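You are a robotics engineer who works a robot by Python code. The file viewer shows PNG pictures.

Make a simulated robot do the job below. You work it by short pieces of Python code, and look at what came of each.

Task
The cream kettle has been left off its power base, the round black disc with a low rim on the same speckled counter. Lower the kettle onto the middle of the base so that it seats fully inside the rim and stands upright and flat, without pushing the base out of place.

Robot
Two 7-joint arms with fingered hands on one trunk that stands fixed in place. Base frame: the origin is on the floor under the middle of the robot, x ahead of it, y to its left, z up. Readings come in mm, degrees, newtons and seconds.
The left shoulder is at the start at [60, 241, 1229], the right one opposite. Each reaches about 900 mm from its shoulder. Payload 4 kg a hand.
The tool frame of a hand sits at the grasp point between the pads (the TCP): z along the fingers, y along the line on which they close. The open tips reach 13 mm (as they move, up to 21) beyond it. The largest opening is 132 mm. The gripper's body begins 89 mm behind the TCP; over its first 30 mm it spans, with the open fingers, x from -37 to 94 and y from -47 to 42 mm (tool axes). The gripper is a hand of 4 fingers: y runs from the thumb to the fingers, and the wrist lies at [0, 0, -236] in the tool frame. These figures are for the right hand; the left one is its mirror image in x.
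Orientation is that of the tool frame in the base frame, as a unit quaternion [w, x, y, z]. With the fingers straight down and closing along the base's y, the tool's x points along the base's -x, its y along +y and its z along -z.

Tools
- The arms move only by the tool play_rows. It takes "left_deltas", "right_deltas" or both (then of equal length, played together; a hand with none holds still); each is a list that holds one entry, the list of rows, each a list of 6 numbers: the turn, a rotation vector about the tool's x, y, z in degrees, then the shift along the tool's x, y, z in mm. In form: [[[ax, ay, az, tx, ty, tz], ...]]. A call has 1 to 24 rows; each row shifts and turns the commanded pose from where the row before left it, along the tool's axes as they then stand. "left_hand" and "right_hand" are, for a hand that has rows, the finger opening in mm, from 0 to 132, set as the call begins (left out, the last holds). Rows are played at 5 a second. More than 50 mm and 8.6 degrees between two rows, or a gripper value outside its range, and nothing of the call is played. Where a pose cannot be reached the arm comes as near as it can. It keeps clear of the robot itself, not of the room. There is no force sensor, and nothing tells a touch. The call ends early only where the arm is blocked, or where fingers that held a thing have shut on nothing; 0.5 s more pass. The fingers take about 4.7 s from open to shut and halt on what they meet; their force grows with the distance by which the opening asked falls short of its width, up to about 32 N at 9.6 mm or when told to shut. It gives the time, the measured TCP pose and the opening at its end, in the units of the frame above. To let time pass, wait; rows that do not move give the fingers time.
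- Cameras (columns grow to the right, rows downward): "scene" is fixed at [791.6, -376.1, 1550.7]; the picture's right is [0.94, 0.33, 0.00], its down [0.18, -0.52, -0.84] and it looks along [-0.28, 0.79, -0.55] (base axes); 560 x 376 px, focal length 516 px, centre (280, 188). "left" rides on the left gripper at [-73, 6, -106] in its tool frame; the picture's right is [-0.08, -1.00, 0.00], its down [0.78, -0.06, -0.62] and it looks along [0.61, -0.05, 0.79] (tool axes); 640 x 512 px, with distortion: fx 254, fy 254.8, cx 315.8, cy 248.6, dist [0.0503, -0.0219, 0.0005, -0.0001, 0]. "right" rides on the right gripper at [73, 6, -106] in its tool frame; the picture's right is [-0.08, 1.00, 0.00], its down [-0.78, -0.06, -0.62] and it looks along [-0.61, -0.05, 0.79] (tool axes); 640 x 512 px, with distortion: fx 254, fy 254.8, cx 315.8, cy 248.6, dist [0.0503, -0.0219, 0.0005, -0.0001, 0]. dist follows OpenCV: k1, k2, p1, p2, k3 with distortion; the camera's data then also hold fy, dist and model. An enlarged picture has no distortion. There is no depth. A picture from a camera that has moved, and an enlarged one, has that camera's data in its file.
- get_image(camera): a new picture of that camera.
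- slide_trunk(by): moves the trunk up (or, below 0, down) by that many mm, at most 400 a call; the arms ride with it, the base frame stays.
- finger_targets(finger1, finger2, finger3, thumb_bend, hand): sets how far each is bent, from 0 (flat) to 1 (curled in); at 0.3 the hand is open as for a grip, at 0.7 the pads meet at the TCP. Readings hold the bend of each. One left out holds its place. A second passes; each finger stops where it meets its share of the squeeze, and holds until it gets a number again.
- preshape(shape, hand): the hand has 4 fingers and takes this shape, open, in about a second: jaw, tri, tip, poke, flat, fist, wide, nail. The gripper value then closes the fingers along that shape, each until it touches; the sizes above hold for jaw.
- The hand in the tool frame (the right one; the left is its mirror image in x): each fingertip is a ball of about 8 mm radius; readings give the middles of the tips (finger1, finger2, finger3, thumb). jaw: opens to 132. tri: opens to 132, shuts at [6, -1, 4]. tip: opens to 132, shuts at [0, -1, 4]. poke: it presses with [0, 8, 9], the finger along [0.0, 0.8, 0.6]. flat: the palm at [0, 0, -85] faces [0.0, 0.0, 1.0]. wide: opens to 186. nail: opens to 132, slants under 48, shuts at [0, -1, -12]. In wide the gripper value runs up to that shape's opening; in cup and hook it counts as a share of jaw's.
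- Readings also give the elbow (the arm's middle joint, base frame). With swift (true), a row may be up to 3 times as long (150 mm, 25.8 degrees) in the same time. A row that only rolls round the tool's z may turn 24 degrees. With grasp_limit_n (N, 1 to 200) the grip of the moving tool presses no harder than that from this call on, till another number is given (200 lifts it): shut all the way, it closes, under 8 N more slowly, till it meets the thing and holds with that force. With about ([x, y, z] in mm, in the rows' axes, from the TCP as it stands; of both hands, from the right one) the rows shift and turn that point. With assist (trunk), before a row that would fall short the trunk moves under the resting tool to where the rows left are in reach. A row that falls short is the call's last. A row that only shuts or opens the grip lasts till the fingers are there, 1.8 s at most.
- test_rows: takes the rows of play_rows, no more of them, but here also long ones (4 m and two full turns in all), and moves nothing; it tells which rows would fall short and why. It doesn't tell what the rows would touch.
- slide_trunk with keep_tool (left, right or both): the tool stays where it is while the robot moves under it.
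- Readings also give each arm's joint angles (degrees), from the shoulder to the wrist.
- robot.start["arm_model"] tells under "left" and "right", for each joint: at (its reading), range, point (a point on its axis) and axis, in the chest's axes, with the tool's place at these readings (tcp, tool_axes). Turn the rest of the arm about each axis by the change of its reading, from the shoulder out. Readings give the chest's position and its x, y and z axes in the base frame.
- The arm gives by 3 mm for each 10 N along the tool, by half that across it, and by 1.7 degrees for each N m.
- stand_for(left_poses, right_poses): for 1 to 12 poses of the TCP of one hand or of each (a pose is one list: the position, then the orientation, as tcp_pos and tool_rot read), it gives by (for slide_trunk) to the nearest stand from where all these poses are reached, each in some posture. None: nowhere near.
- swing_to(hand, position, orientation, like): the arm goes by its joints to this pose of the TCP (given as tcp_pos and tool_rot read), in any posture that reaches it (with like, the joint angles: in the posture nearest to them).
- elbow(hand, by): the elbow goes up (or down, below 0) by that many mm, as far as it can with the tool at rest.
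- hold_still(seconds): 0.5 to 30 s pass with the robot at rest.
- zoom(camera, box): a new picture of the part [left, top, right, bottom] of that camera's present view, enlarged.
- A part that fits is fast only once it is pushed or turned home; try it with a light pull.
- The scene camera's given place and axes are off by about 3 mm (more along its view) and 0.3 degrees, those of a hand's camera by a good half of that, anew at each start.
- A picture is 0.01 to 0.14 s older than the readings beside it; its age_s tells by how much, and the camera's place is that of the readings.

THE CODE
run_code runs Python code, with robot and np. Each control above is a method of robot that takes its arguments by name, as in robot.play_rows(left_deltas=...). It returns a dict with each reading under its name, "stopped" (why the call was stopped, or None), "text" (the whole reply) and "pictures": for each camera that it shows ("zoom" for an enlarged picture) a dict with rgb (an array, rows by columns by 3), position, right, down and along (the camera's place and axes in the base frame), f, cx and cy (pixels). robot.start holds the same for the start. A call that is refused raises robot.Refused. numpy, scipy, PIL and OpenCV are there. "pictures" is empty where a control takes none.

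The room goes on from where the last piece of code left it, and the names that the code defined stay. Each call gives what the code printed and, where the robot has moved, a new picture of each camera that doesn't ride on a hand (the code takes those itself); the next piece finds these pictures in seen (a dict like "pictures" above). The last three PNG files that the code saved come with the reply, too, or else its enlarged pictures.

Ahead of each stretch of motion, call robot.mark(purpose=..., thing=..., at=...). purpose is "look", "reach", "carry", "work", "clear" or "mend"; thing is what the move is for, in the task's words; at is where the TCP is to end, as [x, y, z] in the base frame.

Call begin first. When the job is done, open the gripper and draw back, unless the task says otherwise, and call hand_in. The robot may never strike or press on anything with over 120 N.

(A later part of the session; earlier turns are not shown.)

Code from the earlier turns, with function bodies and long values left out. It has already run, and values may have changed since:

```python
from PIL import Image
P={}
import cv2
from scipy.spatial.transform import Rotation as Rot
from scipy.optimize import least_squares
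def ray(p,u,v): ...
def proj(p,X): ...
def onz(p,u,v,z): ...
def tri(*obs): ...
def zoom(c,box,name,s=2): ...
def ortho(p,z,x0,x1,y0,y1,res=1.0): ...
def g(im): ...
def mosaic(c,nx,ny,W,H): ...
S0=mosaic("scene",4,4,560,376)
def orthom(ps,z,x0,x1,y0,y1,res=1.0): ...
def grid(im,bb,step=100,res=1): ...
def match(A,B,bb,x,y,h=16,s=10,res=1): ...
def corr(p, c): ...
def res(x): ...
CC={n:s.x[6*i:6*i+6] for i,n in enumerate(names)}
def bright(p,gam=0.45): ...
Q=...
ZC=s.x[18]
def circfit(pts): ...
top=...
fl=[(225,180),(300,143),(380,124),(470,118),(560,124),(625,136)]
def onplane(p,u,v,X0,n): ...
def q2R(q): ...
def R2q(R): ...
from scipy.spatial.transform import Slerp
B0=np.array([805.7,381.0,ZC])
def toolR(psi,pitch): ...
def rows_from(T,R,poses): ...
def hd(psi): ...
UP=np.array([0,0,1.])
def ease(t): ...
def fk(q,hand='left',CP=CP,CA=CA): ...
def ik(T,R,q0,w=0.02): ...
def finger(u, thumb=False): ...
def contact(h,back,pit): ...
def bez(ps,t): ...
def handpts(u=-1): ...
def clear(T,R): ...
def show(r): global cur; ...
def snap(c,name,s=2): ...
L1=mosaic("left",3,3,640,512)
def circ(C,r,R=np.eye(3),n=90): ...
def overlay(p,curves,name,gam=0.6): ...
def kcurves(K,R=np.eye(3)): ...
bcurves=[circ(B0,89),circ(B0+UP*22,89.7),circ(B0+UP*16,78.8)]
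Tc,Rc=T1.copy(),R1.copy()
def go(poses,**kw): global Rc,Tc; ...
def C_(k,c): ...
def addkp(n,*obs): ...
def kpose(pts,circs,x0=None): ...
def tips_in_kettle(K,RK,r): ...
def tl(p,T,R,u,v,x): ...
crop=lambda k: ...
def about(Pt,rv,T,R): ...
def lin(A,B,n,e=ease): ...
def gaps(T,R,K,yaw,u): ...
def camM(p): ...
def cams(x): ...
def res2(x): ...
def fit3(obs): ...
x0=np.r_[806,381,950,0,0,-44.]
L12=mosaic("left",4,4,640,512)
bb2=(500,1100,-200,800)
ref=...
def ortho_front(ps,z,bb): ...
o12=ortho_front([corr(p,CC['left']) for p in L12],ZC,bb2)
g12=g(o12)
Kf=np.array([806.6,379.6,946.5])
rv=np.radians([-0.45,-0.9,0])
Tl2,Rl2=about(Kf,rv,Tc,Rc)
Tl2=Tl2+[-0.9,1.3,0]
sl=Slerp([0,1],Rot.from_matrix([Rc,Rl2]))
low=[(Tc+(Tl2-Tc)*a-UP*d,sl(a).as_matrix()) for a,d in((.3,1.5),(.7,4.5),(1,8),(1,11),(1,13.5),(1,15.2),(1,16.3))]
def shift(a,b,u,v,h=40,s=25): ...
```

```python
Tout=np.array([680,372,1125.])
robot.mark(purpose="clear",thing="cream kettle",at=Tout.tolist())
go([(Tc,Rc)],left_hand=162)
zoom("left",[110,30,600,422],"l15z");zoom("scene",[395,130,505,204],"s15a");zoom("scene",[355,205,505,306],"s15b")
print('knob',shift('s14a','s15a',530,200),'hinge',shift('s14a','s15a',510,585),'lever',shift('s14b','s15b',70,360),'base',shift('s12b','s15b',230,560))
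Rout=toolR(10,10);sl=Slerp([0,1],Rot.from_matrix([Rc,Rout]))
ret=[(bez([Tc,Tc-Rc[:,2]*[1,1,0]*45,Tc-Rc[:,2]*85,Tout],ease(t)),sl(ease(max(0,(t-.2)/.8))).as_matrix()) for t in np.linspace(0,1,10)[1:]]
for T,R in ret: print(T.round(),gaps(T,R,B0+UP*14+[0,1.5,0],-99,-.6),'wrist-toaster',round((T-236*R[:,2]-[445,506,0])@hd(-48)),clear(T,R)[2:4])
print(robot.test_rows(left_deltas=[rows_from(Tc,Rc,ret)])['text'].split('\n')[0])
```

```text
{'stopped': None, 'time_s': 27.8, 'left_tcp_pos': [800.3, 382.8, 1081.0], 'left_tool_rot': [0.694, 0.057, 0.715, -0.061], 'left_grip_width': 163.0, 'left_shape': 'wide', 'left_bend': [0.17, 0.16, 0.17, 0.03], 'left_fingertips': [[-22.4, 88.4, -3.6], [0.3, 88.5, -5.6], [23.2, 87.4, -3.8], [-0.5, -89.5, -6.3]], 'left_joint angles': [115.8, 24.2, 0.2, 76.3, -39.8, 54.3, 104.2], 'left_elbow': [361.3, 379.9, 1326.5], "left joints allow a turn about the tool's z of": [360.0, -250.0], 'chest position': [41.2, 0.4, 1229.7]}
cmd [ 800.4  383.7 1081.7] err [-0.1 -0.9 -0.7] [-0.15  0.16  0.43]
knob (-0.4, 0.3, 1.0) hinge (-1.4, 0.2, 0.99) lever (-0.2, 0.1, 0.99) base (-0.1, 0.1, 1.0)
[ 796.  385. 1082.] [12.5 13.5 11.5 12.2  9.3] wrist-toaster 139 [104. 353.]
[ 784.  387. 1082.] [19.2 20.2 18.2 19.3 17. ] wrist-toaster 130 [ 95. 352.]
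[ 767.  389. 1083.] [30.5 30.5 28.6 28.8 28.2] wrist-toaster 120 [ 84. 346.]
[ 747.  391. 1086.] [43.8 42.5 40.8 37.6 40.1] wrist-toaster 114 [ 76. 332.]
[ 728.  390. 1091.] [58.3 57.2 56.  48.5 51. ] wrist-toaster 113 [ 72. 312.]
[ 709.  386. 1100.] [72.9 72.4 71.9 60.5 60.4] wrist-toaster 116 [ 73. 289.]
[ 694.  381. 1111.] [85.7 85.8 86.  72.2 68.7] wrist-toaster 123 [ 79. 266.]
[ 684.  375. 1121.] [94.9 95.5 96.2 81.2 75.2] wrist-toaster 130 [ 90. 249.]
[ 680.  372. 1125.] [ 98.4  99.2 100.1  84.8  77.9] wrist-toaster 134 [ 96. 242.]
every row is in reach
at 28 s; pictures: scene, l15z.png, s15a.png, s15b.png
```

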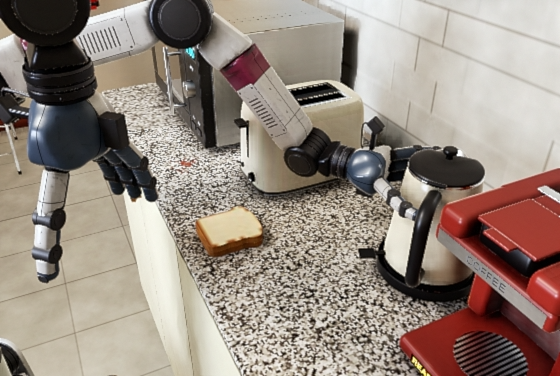

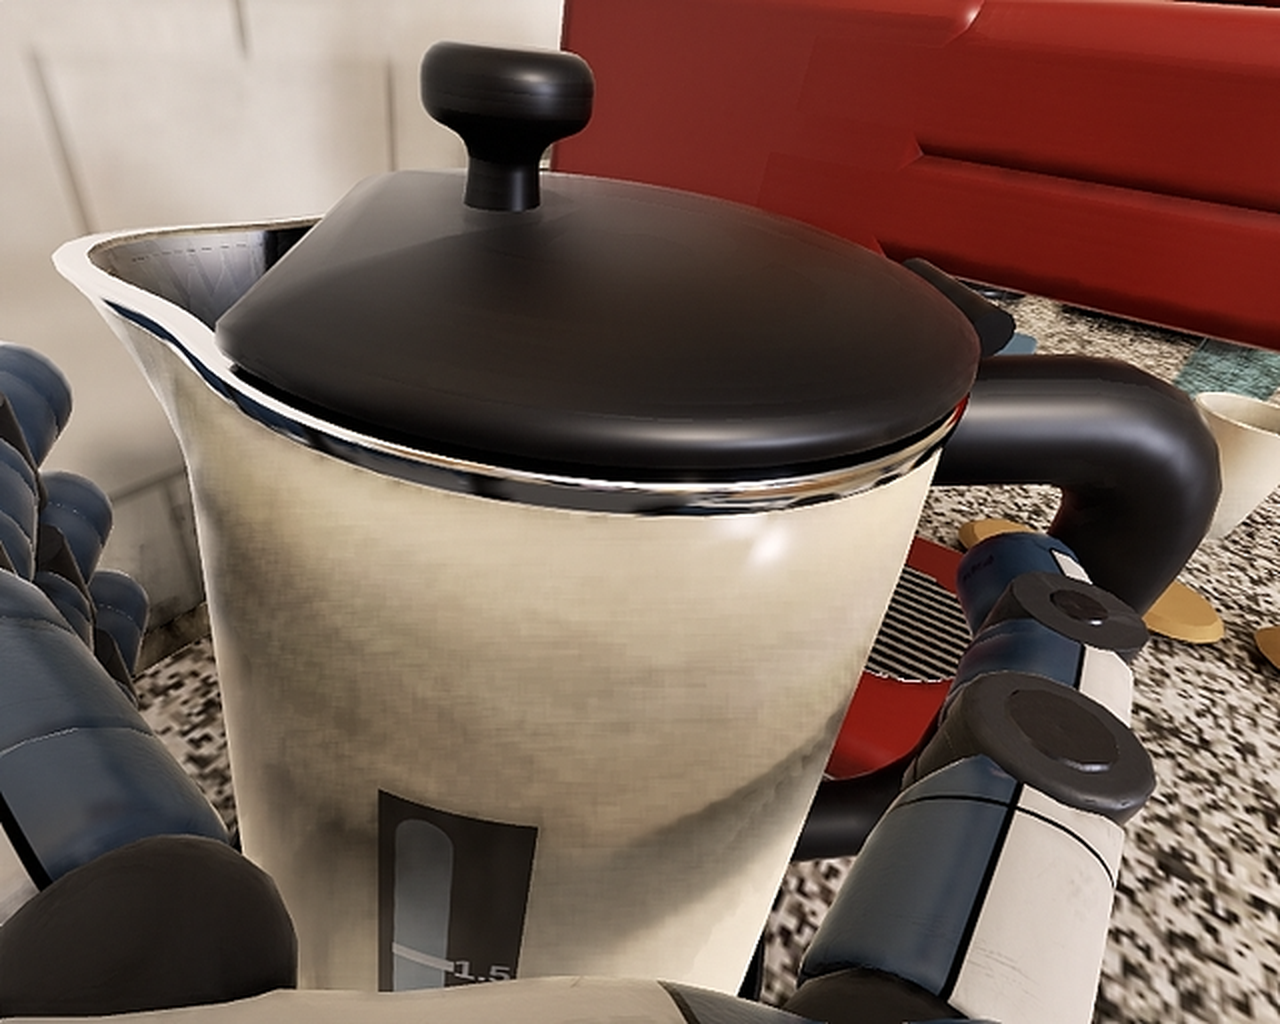

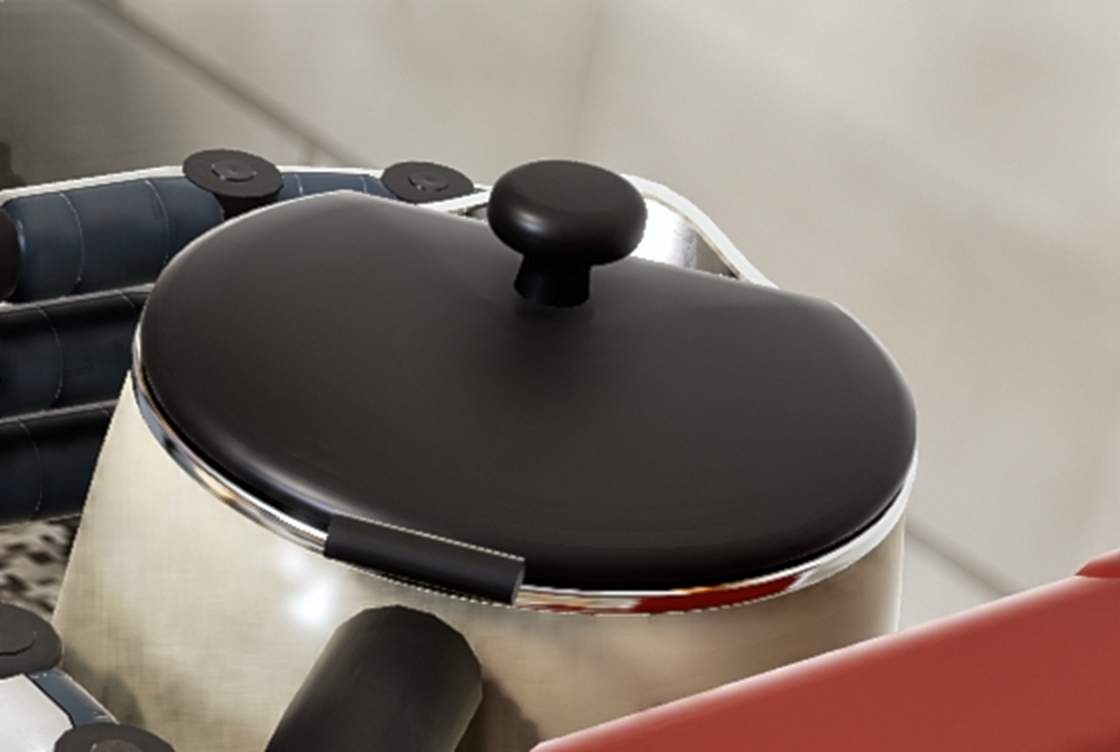

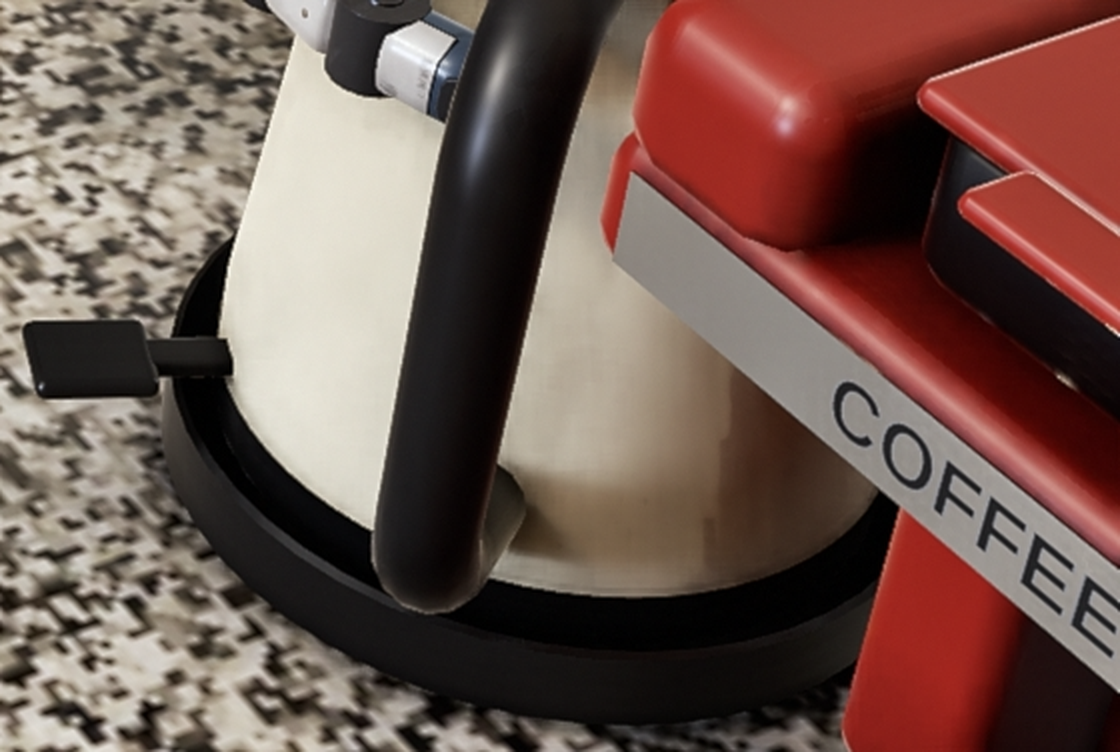

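```python
go(ret)
zoom("scene",[395,130,505,204],"s16a");zoom("scene",[355,205,505,306],"s16b")
print('knob',shift('s15a','s16a',530,200),'lever',shift('s15b','s16b',70,360),'base',shift('s12b','s16b',230,560))
sa,sb=C_('s16a','scene'),C_('s16b','scene')
band=[(228,388),(250,432),(295,482),(345,517),(370,531),(500,583),(570,594),(640,598),(720,592),(790,569),(850,526)]
rim3=[(135,392),(160,442),(210,494),(265,528),(318,552),(530,608),(620,615),(700,612),(780,600),(850,568),(900,520)]
kpose([(sa,'knob',567,213),(sa,'hA',328,535),(sa,'hB',519,581),(sb,'lev1',228,338),(sb,'lev2',232,363)],[(sb,14,76.8,band),(sa,191,59.1,rim3)],x0)
zoom("scene",[368,222,488,303],"zb2");print('base vs start',shift('zb1','zb2',130,500,35),shift('zb1','zb2',300,640,35))
snap("left","l16")
u,v=proj(C_('l16','left'),B0+UP*20-hd(0)*30)[0]
zoom("left",[int(u-100),int(v-80),int(u+100),int(v+80)],"l16z");Image.fromarray(bright(P['l16z'],0.5)).save('l16z.png')
```

```text
{'stopped': None, 'time_s': 30.0, 'left_tcp_pos': [680.9, 370.7, 1125.4], 'left_tool_rot': [0.64, -0.066, 0.764, 0.058], 'left_grip_width': 163.2, 'left_shape': 'wide', 'left_bend': [0.16, 0.16, 0.17, 0.04], 'left_fingertips': [[-22.8, 89.3, -5.2], [0.3, 88.5, -5.6], [23.2, 87.4, -3.8], [-0.3, -90.9, -6.2]], 'left_joint angles': [139.6, 16.2, -4.5, 115.2, -3.3, 59.0, 82.1], 'left_elbow': [307.2, 337.3, 1449.9], "left joints allow a turn about the tool's z of": [80.0, -160.0], 'chest position': [41.2, 0.5, 1229.8]}
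cmd [ 680.  372. 1125.] err [ 0.9 -1.3  0.4] [0.22 0.11 0.07]
knob (0.1, 0.1, 0.99) lever (-0.1, 0.1, 0.99) base (-0.1, 0.1, 1.0)
K [804.9 378.1 932.9] rot [  0.1   0.2 -44.4] tilt 0.16 toward -41.0 rms 0.4 lowest over counter 16.1
base vs start (0.1, 0.1, 0.99) (1.5, -3.8, 0.96)
at 30 s; pictures: scene, zb2.png, l16.png, l16z.png
```

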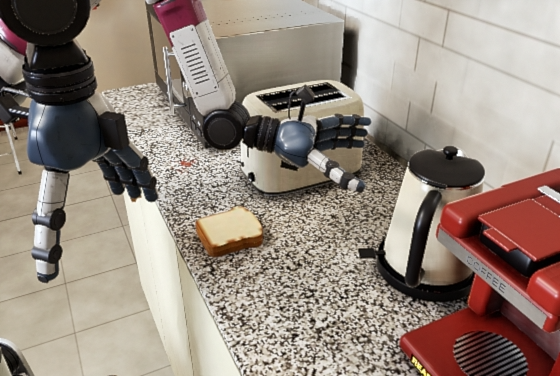

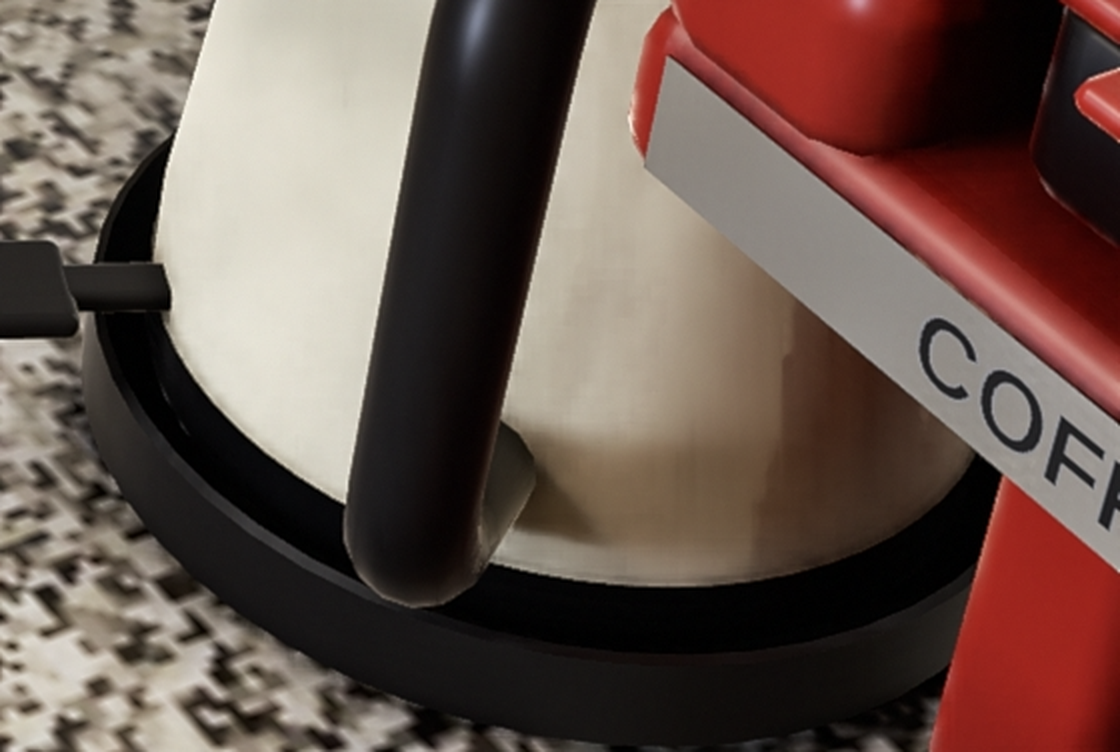

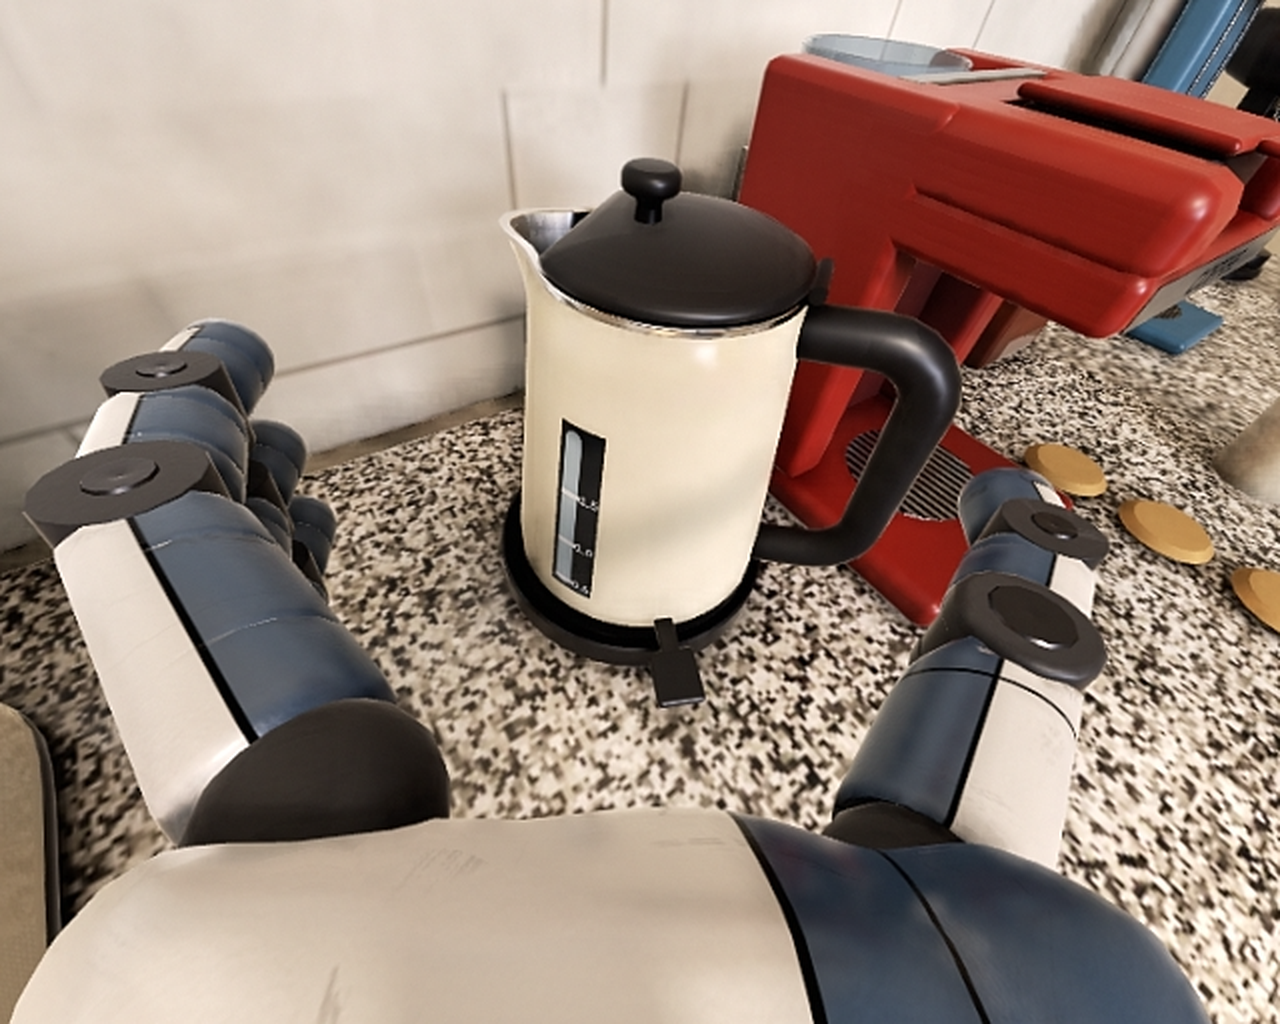

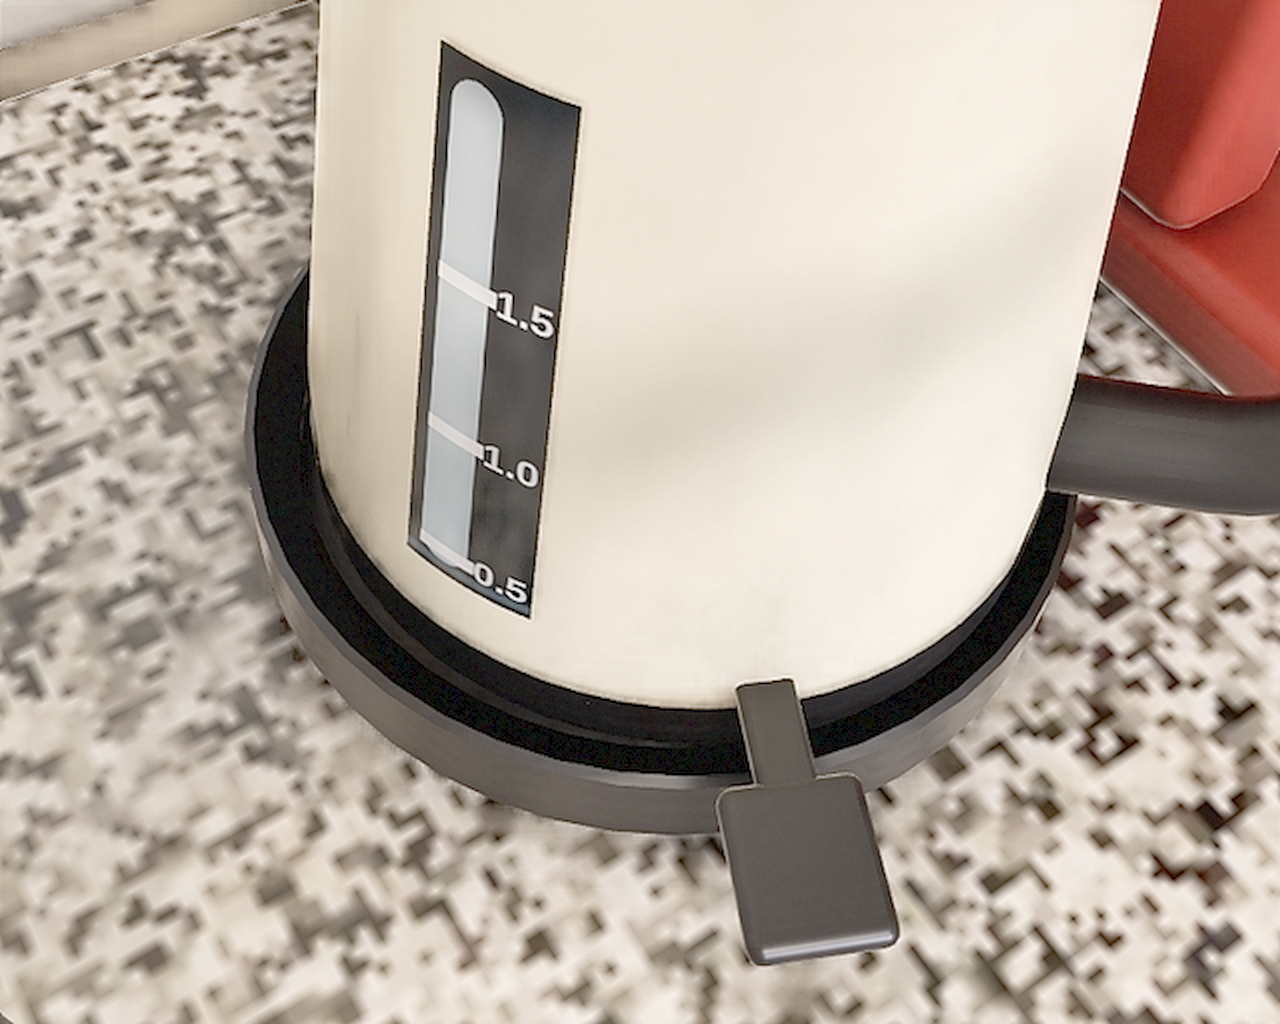

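```python
lz=C_('l16z','left')
bandL=[(325,485),(350,535),(400,592),(460,640),(530,676),(610,700),(700,709),(830,692),(900,663),(960,623),(1005,575)]
topZ=[(300,272),(265,335),(245,420),(250,500),(290,590),(350,660),(430,721),(530,763),(630,782),(710,785),(880,745),(960,695),(1030,625),(1065,555)]
print('kettle band',fit3([(sb,band),(lz,bandL)]),'base rim',fit3([(Q['zb1'],top),(lz,topZ)]),ZC)
```

```text
kettle band (array([805.5, 378.8,  77.3, 947.1]), np.float64(0.92)) base rim (array([806.4, 381.6,  89.6, 937.9]), np.float64(1.55)) 916.558786617939
at 30 s; pictures: none, as the robot has not moved
```

```python
from scipy.ndimage import map_coordinates,gaussian_filter
def edges(p,Cn,r,angs,sign,gam=0.5,w=9,thr=4):
    im=gaussian_filter(cv2.cvtColor(bright(p,gam),cv2.COLOR_RGB2GRAY).astype(float),1.2);out=[]
    for a in angs:
        u=proj(p,Cn+hd(a)*r)[0];t=proj(p,Cn+hd(a+.5)*r)[0]-u;t/=np.linalg.norm(t);n_=np.array([t[1],-t[0]])
        if n_@(proj(p,Cn+hd(a)*(r+1))[0]-u)<0:n_=-n_
        ss=np.arange(-w,w,.25);pr=np.mean([map_coordinates(im,[(u[1]-.5+ss*n_[1]+k*t[1]),(u[0]-.5+ss*n_[0]+k*t[0])],order=1) for k in(-4,-2,0,2,4)],0)
        d=sign*np.gradient(pr,.25);i=d.argmax()
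        if d[i]>thr and 1<i<len(ss)-2: out.append(tuple(u+ss[i]*n_))
    return out
Kb_=np.array([805.5,378.8,947.1]);Bt=np.array([806.4,381.6,937.9])
kb_s=edges(sb,Kb_,77.3,list(range(208,243,3))+list(range(268,325,3)),-1)
kb_l=edges(lz,Kb_,77.3,list(range(115,192,3))+list(range(210,250,3)),-1)
bt_s=edges(sb,Bt,88,list(range(165,185,3))+list(range(205,245,3))+list(range(268,318,3)),1,0.35,thr=2)
bt_l=edges(lz,Bt,88,list(range(70,192,3))+list(range(210,255,3)),1,0.35,thr=2)
print(len(kb_s),len(kb_l),len(bt_s),len(bt_l))
def fit3r(obs):
    def f(x): return np.array([np.linalg.norm(onz(p,u,v,x[3])[:2]-x[:2])-x[2] for p,L in obs for u,v in L])
    r=least_squares(f,[805,381,85,935.],loss='soft_l1',f_scale=0.2);return r.x.round(1),np.median(np.abs(r.fun)).round(2)
print('kettle',fit3r([(sb,kb_s),(lz,kb_l)]),'rim',fit3r([(sb,bt_s),(lz,bt_l)]))
im=bright(lz,0.4).copy()
for u,v in kb_l+bt_l: cv2.circle(im,(int(u),int(v)),2,(0,255,0),-1)
Image.fromarray(im[230:880,200:1130]).resize((1395,975),Image.LANCZOS).save('a.png')
```

```text
31 40 38 53
kettle (array([805.6, 378.7,  77.3, 947.5]), np.float64(0.15)) rim (array([806.1, 381.1,  87.6, 939.8]), np.float64(0.15))
at 30 s; pictures: a.png
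```

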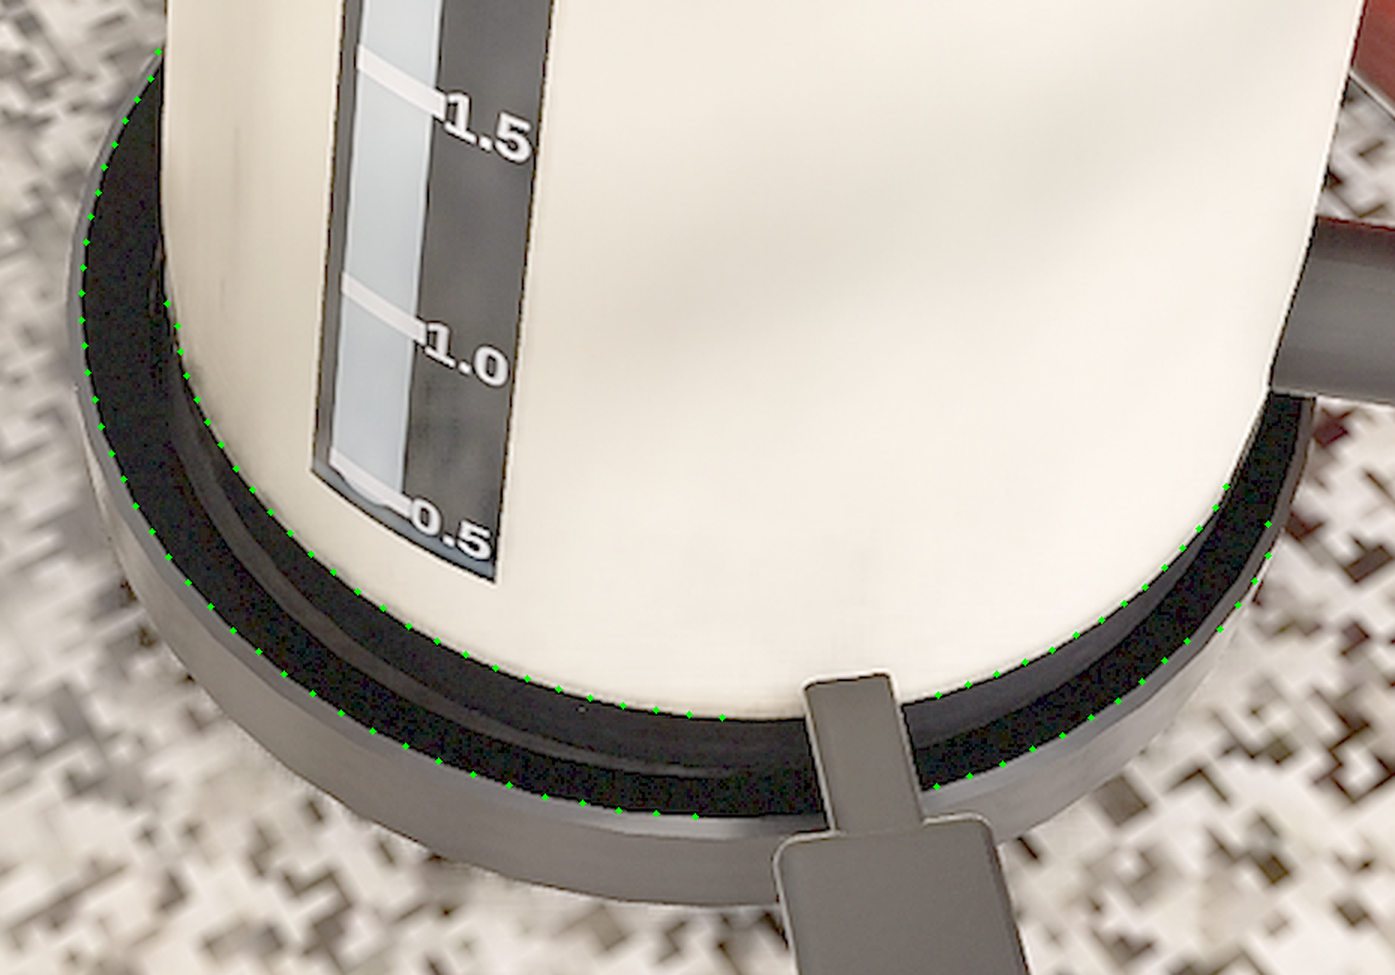

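```python
L16=mosaic("left",4,4,640,512);S16=mosaic("scene",4,4,560,376)
g16=g(ortho_front([corr(p,CC['left']) for p in L16],ZC,bb2));gS16=g(orthom([corr(p,CC['scene']) for p in S16],ZC,*bb2))
l16=C_('l16','left');obs=[]
for A in (ref['S'],gS16):
    for x in range(535,860,15):
        for y in range(100,650,15):
            m=match(A,g16,bb2,x,y,s=10)
            if m and m[0]>0.94: obs.append(([x,y],proj(l16,[x+m[1],y+m[2],ZC])[0]))
f=lambda c:np.r_[np.concatenate([onz(corr(l16,c),*uv,ZC)[:2]-xy for xy,uv in obs])/0.2,c/[.4,.4,.4,2,2,2]]
rr=least_squares(f,np.zeros(6),loss='soft_l1');print(len(obs),rr.x.round(2),np.median(abs(rr.fun))*.2)
zoom("left",[190,70,490,310],"l16w");lw=corr(C_('l16w','left'),rr.x);lz2=corr(lz,rr.x)
print('kettle',fit3r([(sb,kb_s),(lz2,kb_l)]),'rim',fit3r([(sb,bt_s),(lz2,bt_l)]))
Kt=np.array([805.6,378.5,1123.5])
rs=edges(sa,Kt,59.1,list(range(200,240,3))+list(range(282,335,3)),1,w=7);rl=edges(lw,Kt,59.1,list(range(135,240,3)),1,w=7)
print('top',fit3r([(sa,rs),(lw,rl)]),len(rs),len(rl))
overlay(lw,[circ(Kt,59.1),circ(np.array([805.6,378.7,947.5]),77.3)],'a',0.8)
```

```text
135 [ 0.05 -0.1   0.04  1.25  0.24 -2.93] 0.028410019513245288
kettle (array([805.2, 378.1,  78. , 948.7]), np.float64(0.06)) rim (array([805.8, 381. ,  87.7, 939.8]), np.float64(0.17))
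top (array([ 843.6,  441.3,  271.6, 1218. ]), np.float64(0.03)) 26 30
at 30 s; pictures: l16w.png, a.png
```

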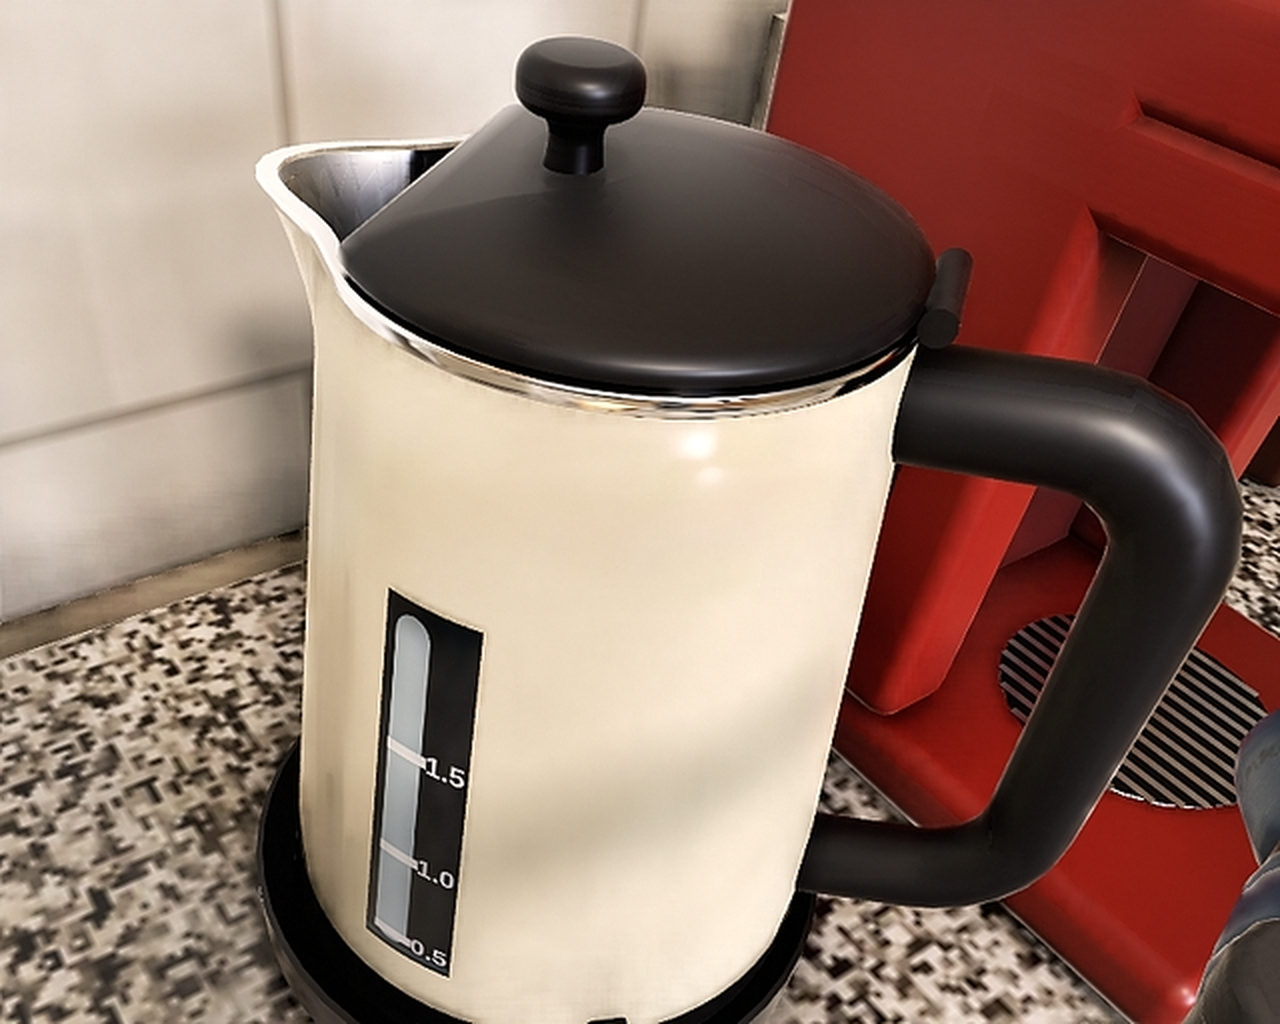

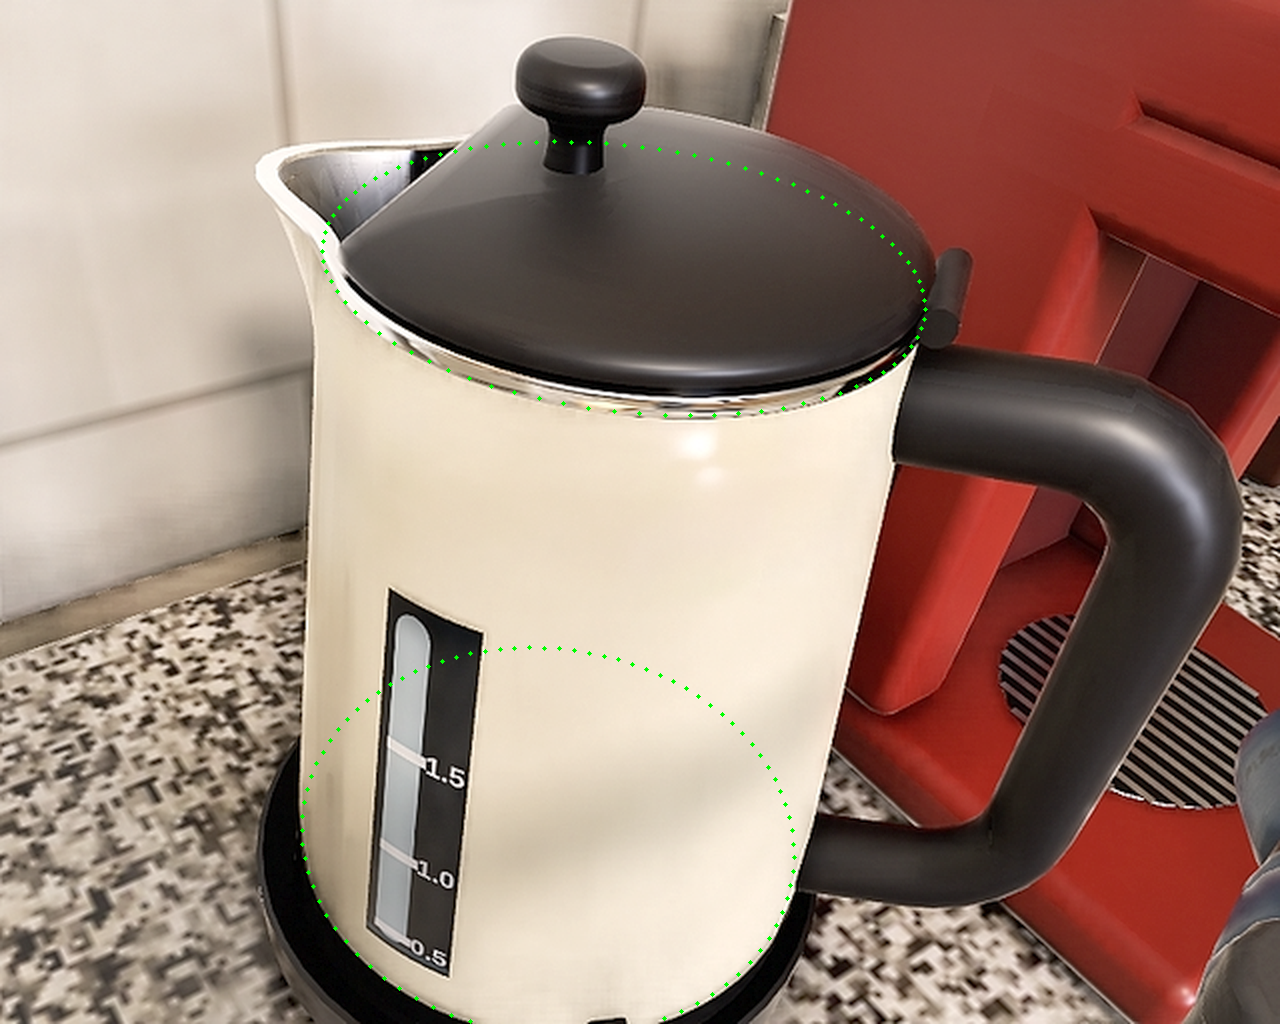

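```python
f=lambda x:np.array([np.linalg.norm(onz(p,u,v,x[3])[:2]-x[:2])-x[2] for p,L in [(sa,rs),(lw,rl)] for u,v in L])
r=least_squares(f,[805.6,378.5,59,1123.5],loss='soft_l1',f_scale=0.2);print(r.x.round(1),np.median(abs(r.fun)))
kn,e1=tri((sa,567,213),(lw,581,81));print('knob',kn,e1,'-> axis',kn[:2]-13.1*hd(-99.6+180)[:2],'foot z',kn[2]-219-ZC)
# axis plane from the two body outlines in the hand camera
im=gaussian_filter(cv2.cvtColor(P['l16z']['rgb'],cv2.COLOR_RGB2GRAY).astype(float),1)
print('floor top estimate',[ (h,np.mean([np.linalg.norm(onz(Q['zb1'],u,v,ZC+h)[:2]-[805.8,381]) for u,v in fl]).round(1)) for h in (14,15,16,17)])
footL=[(200+x/1.5,230+y/1.5) for x,y in[(215,500),(270,580),(340,645),(430,702),(530,742),(620,762),(720,768)]]
for h in(15,16): print(h,[np.linalg.norm(onz(lz2,u,v,ZC+h)[:2]-[805.2,378.1]).round(1) for u,v in footL])
```

```text
[ 804.9  378.    58.3 1123.1] 0.13159282732721067
knob [ 807.4  390.8 1152.2] [0.0, 0.0] -> axis [805.21532942 377.88345191] foot z 16.641213382061096
floor top estimate [(14, np.float64(78.2)), (15, np.float64(77.1)), (16, np.float64(76.0)), (17, np.float64(74.9))]
15 [np.float64(78.7), np.float64(78.5), np.float64(78.1), np.float64(77.7), np.float64(77.1), np.float64(76.6), np.float64(75.9)]
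16 [np.float64(78.9), np.float64(78.8), np.float64(78.5), np.float64(78.1), np.float64(77.6), np.float64(77.1), np.float64(76.4)]
at 30 s; pictures: none, as the robot has not moved
```

Request:
hand_in()

```text
Handed in.
```

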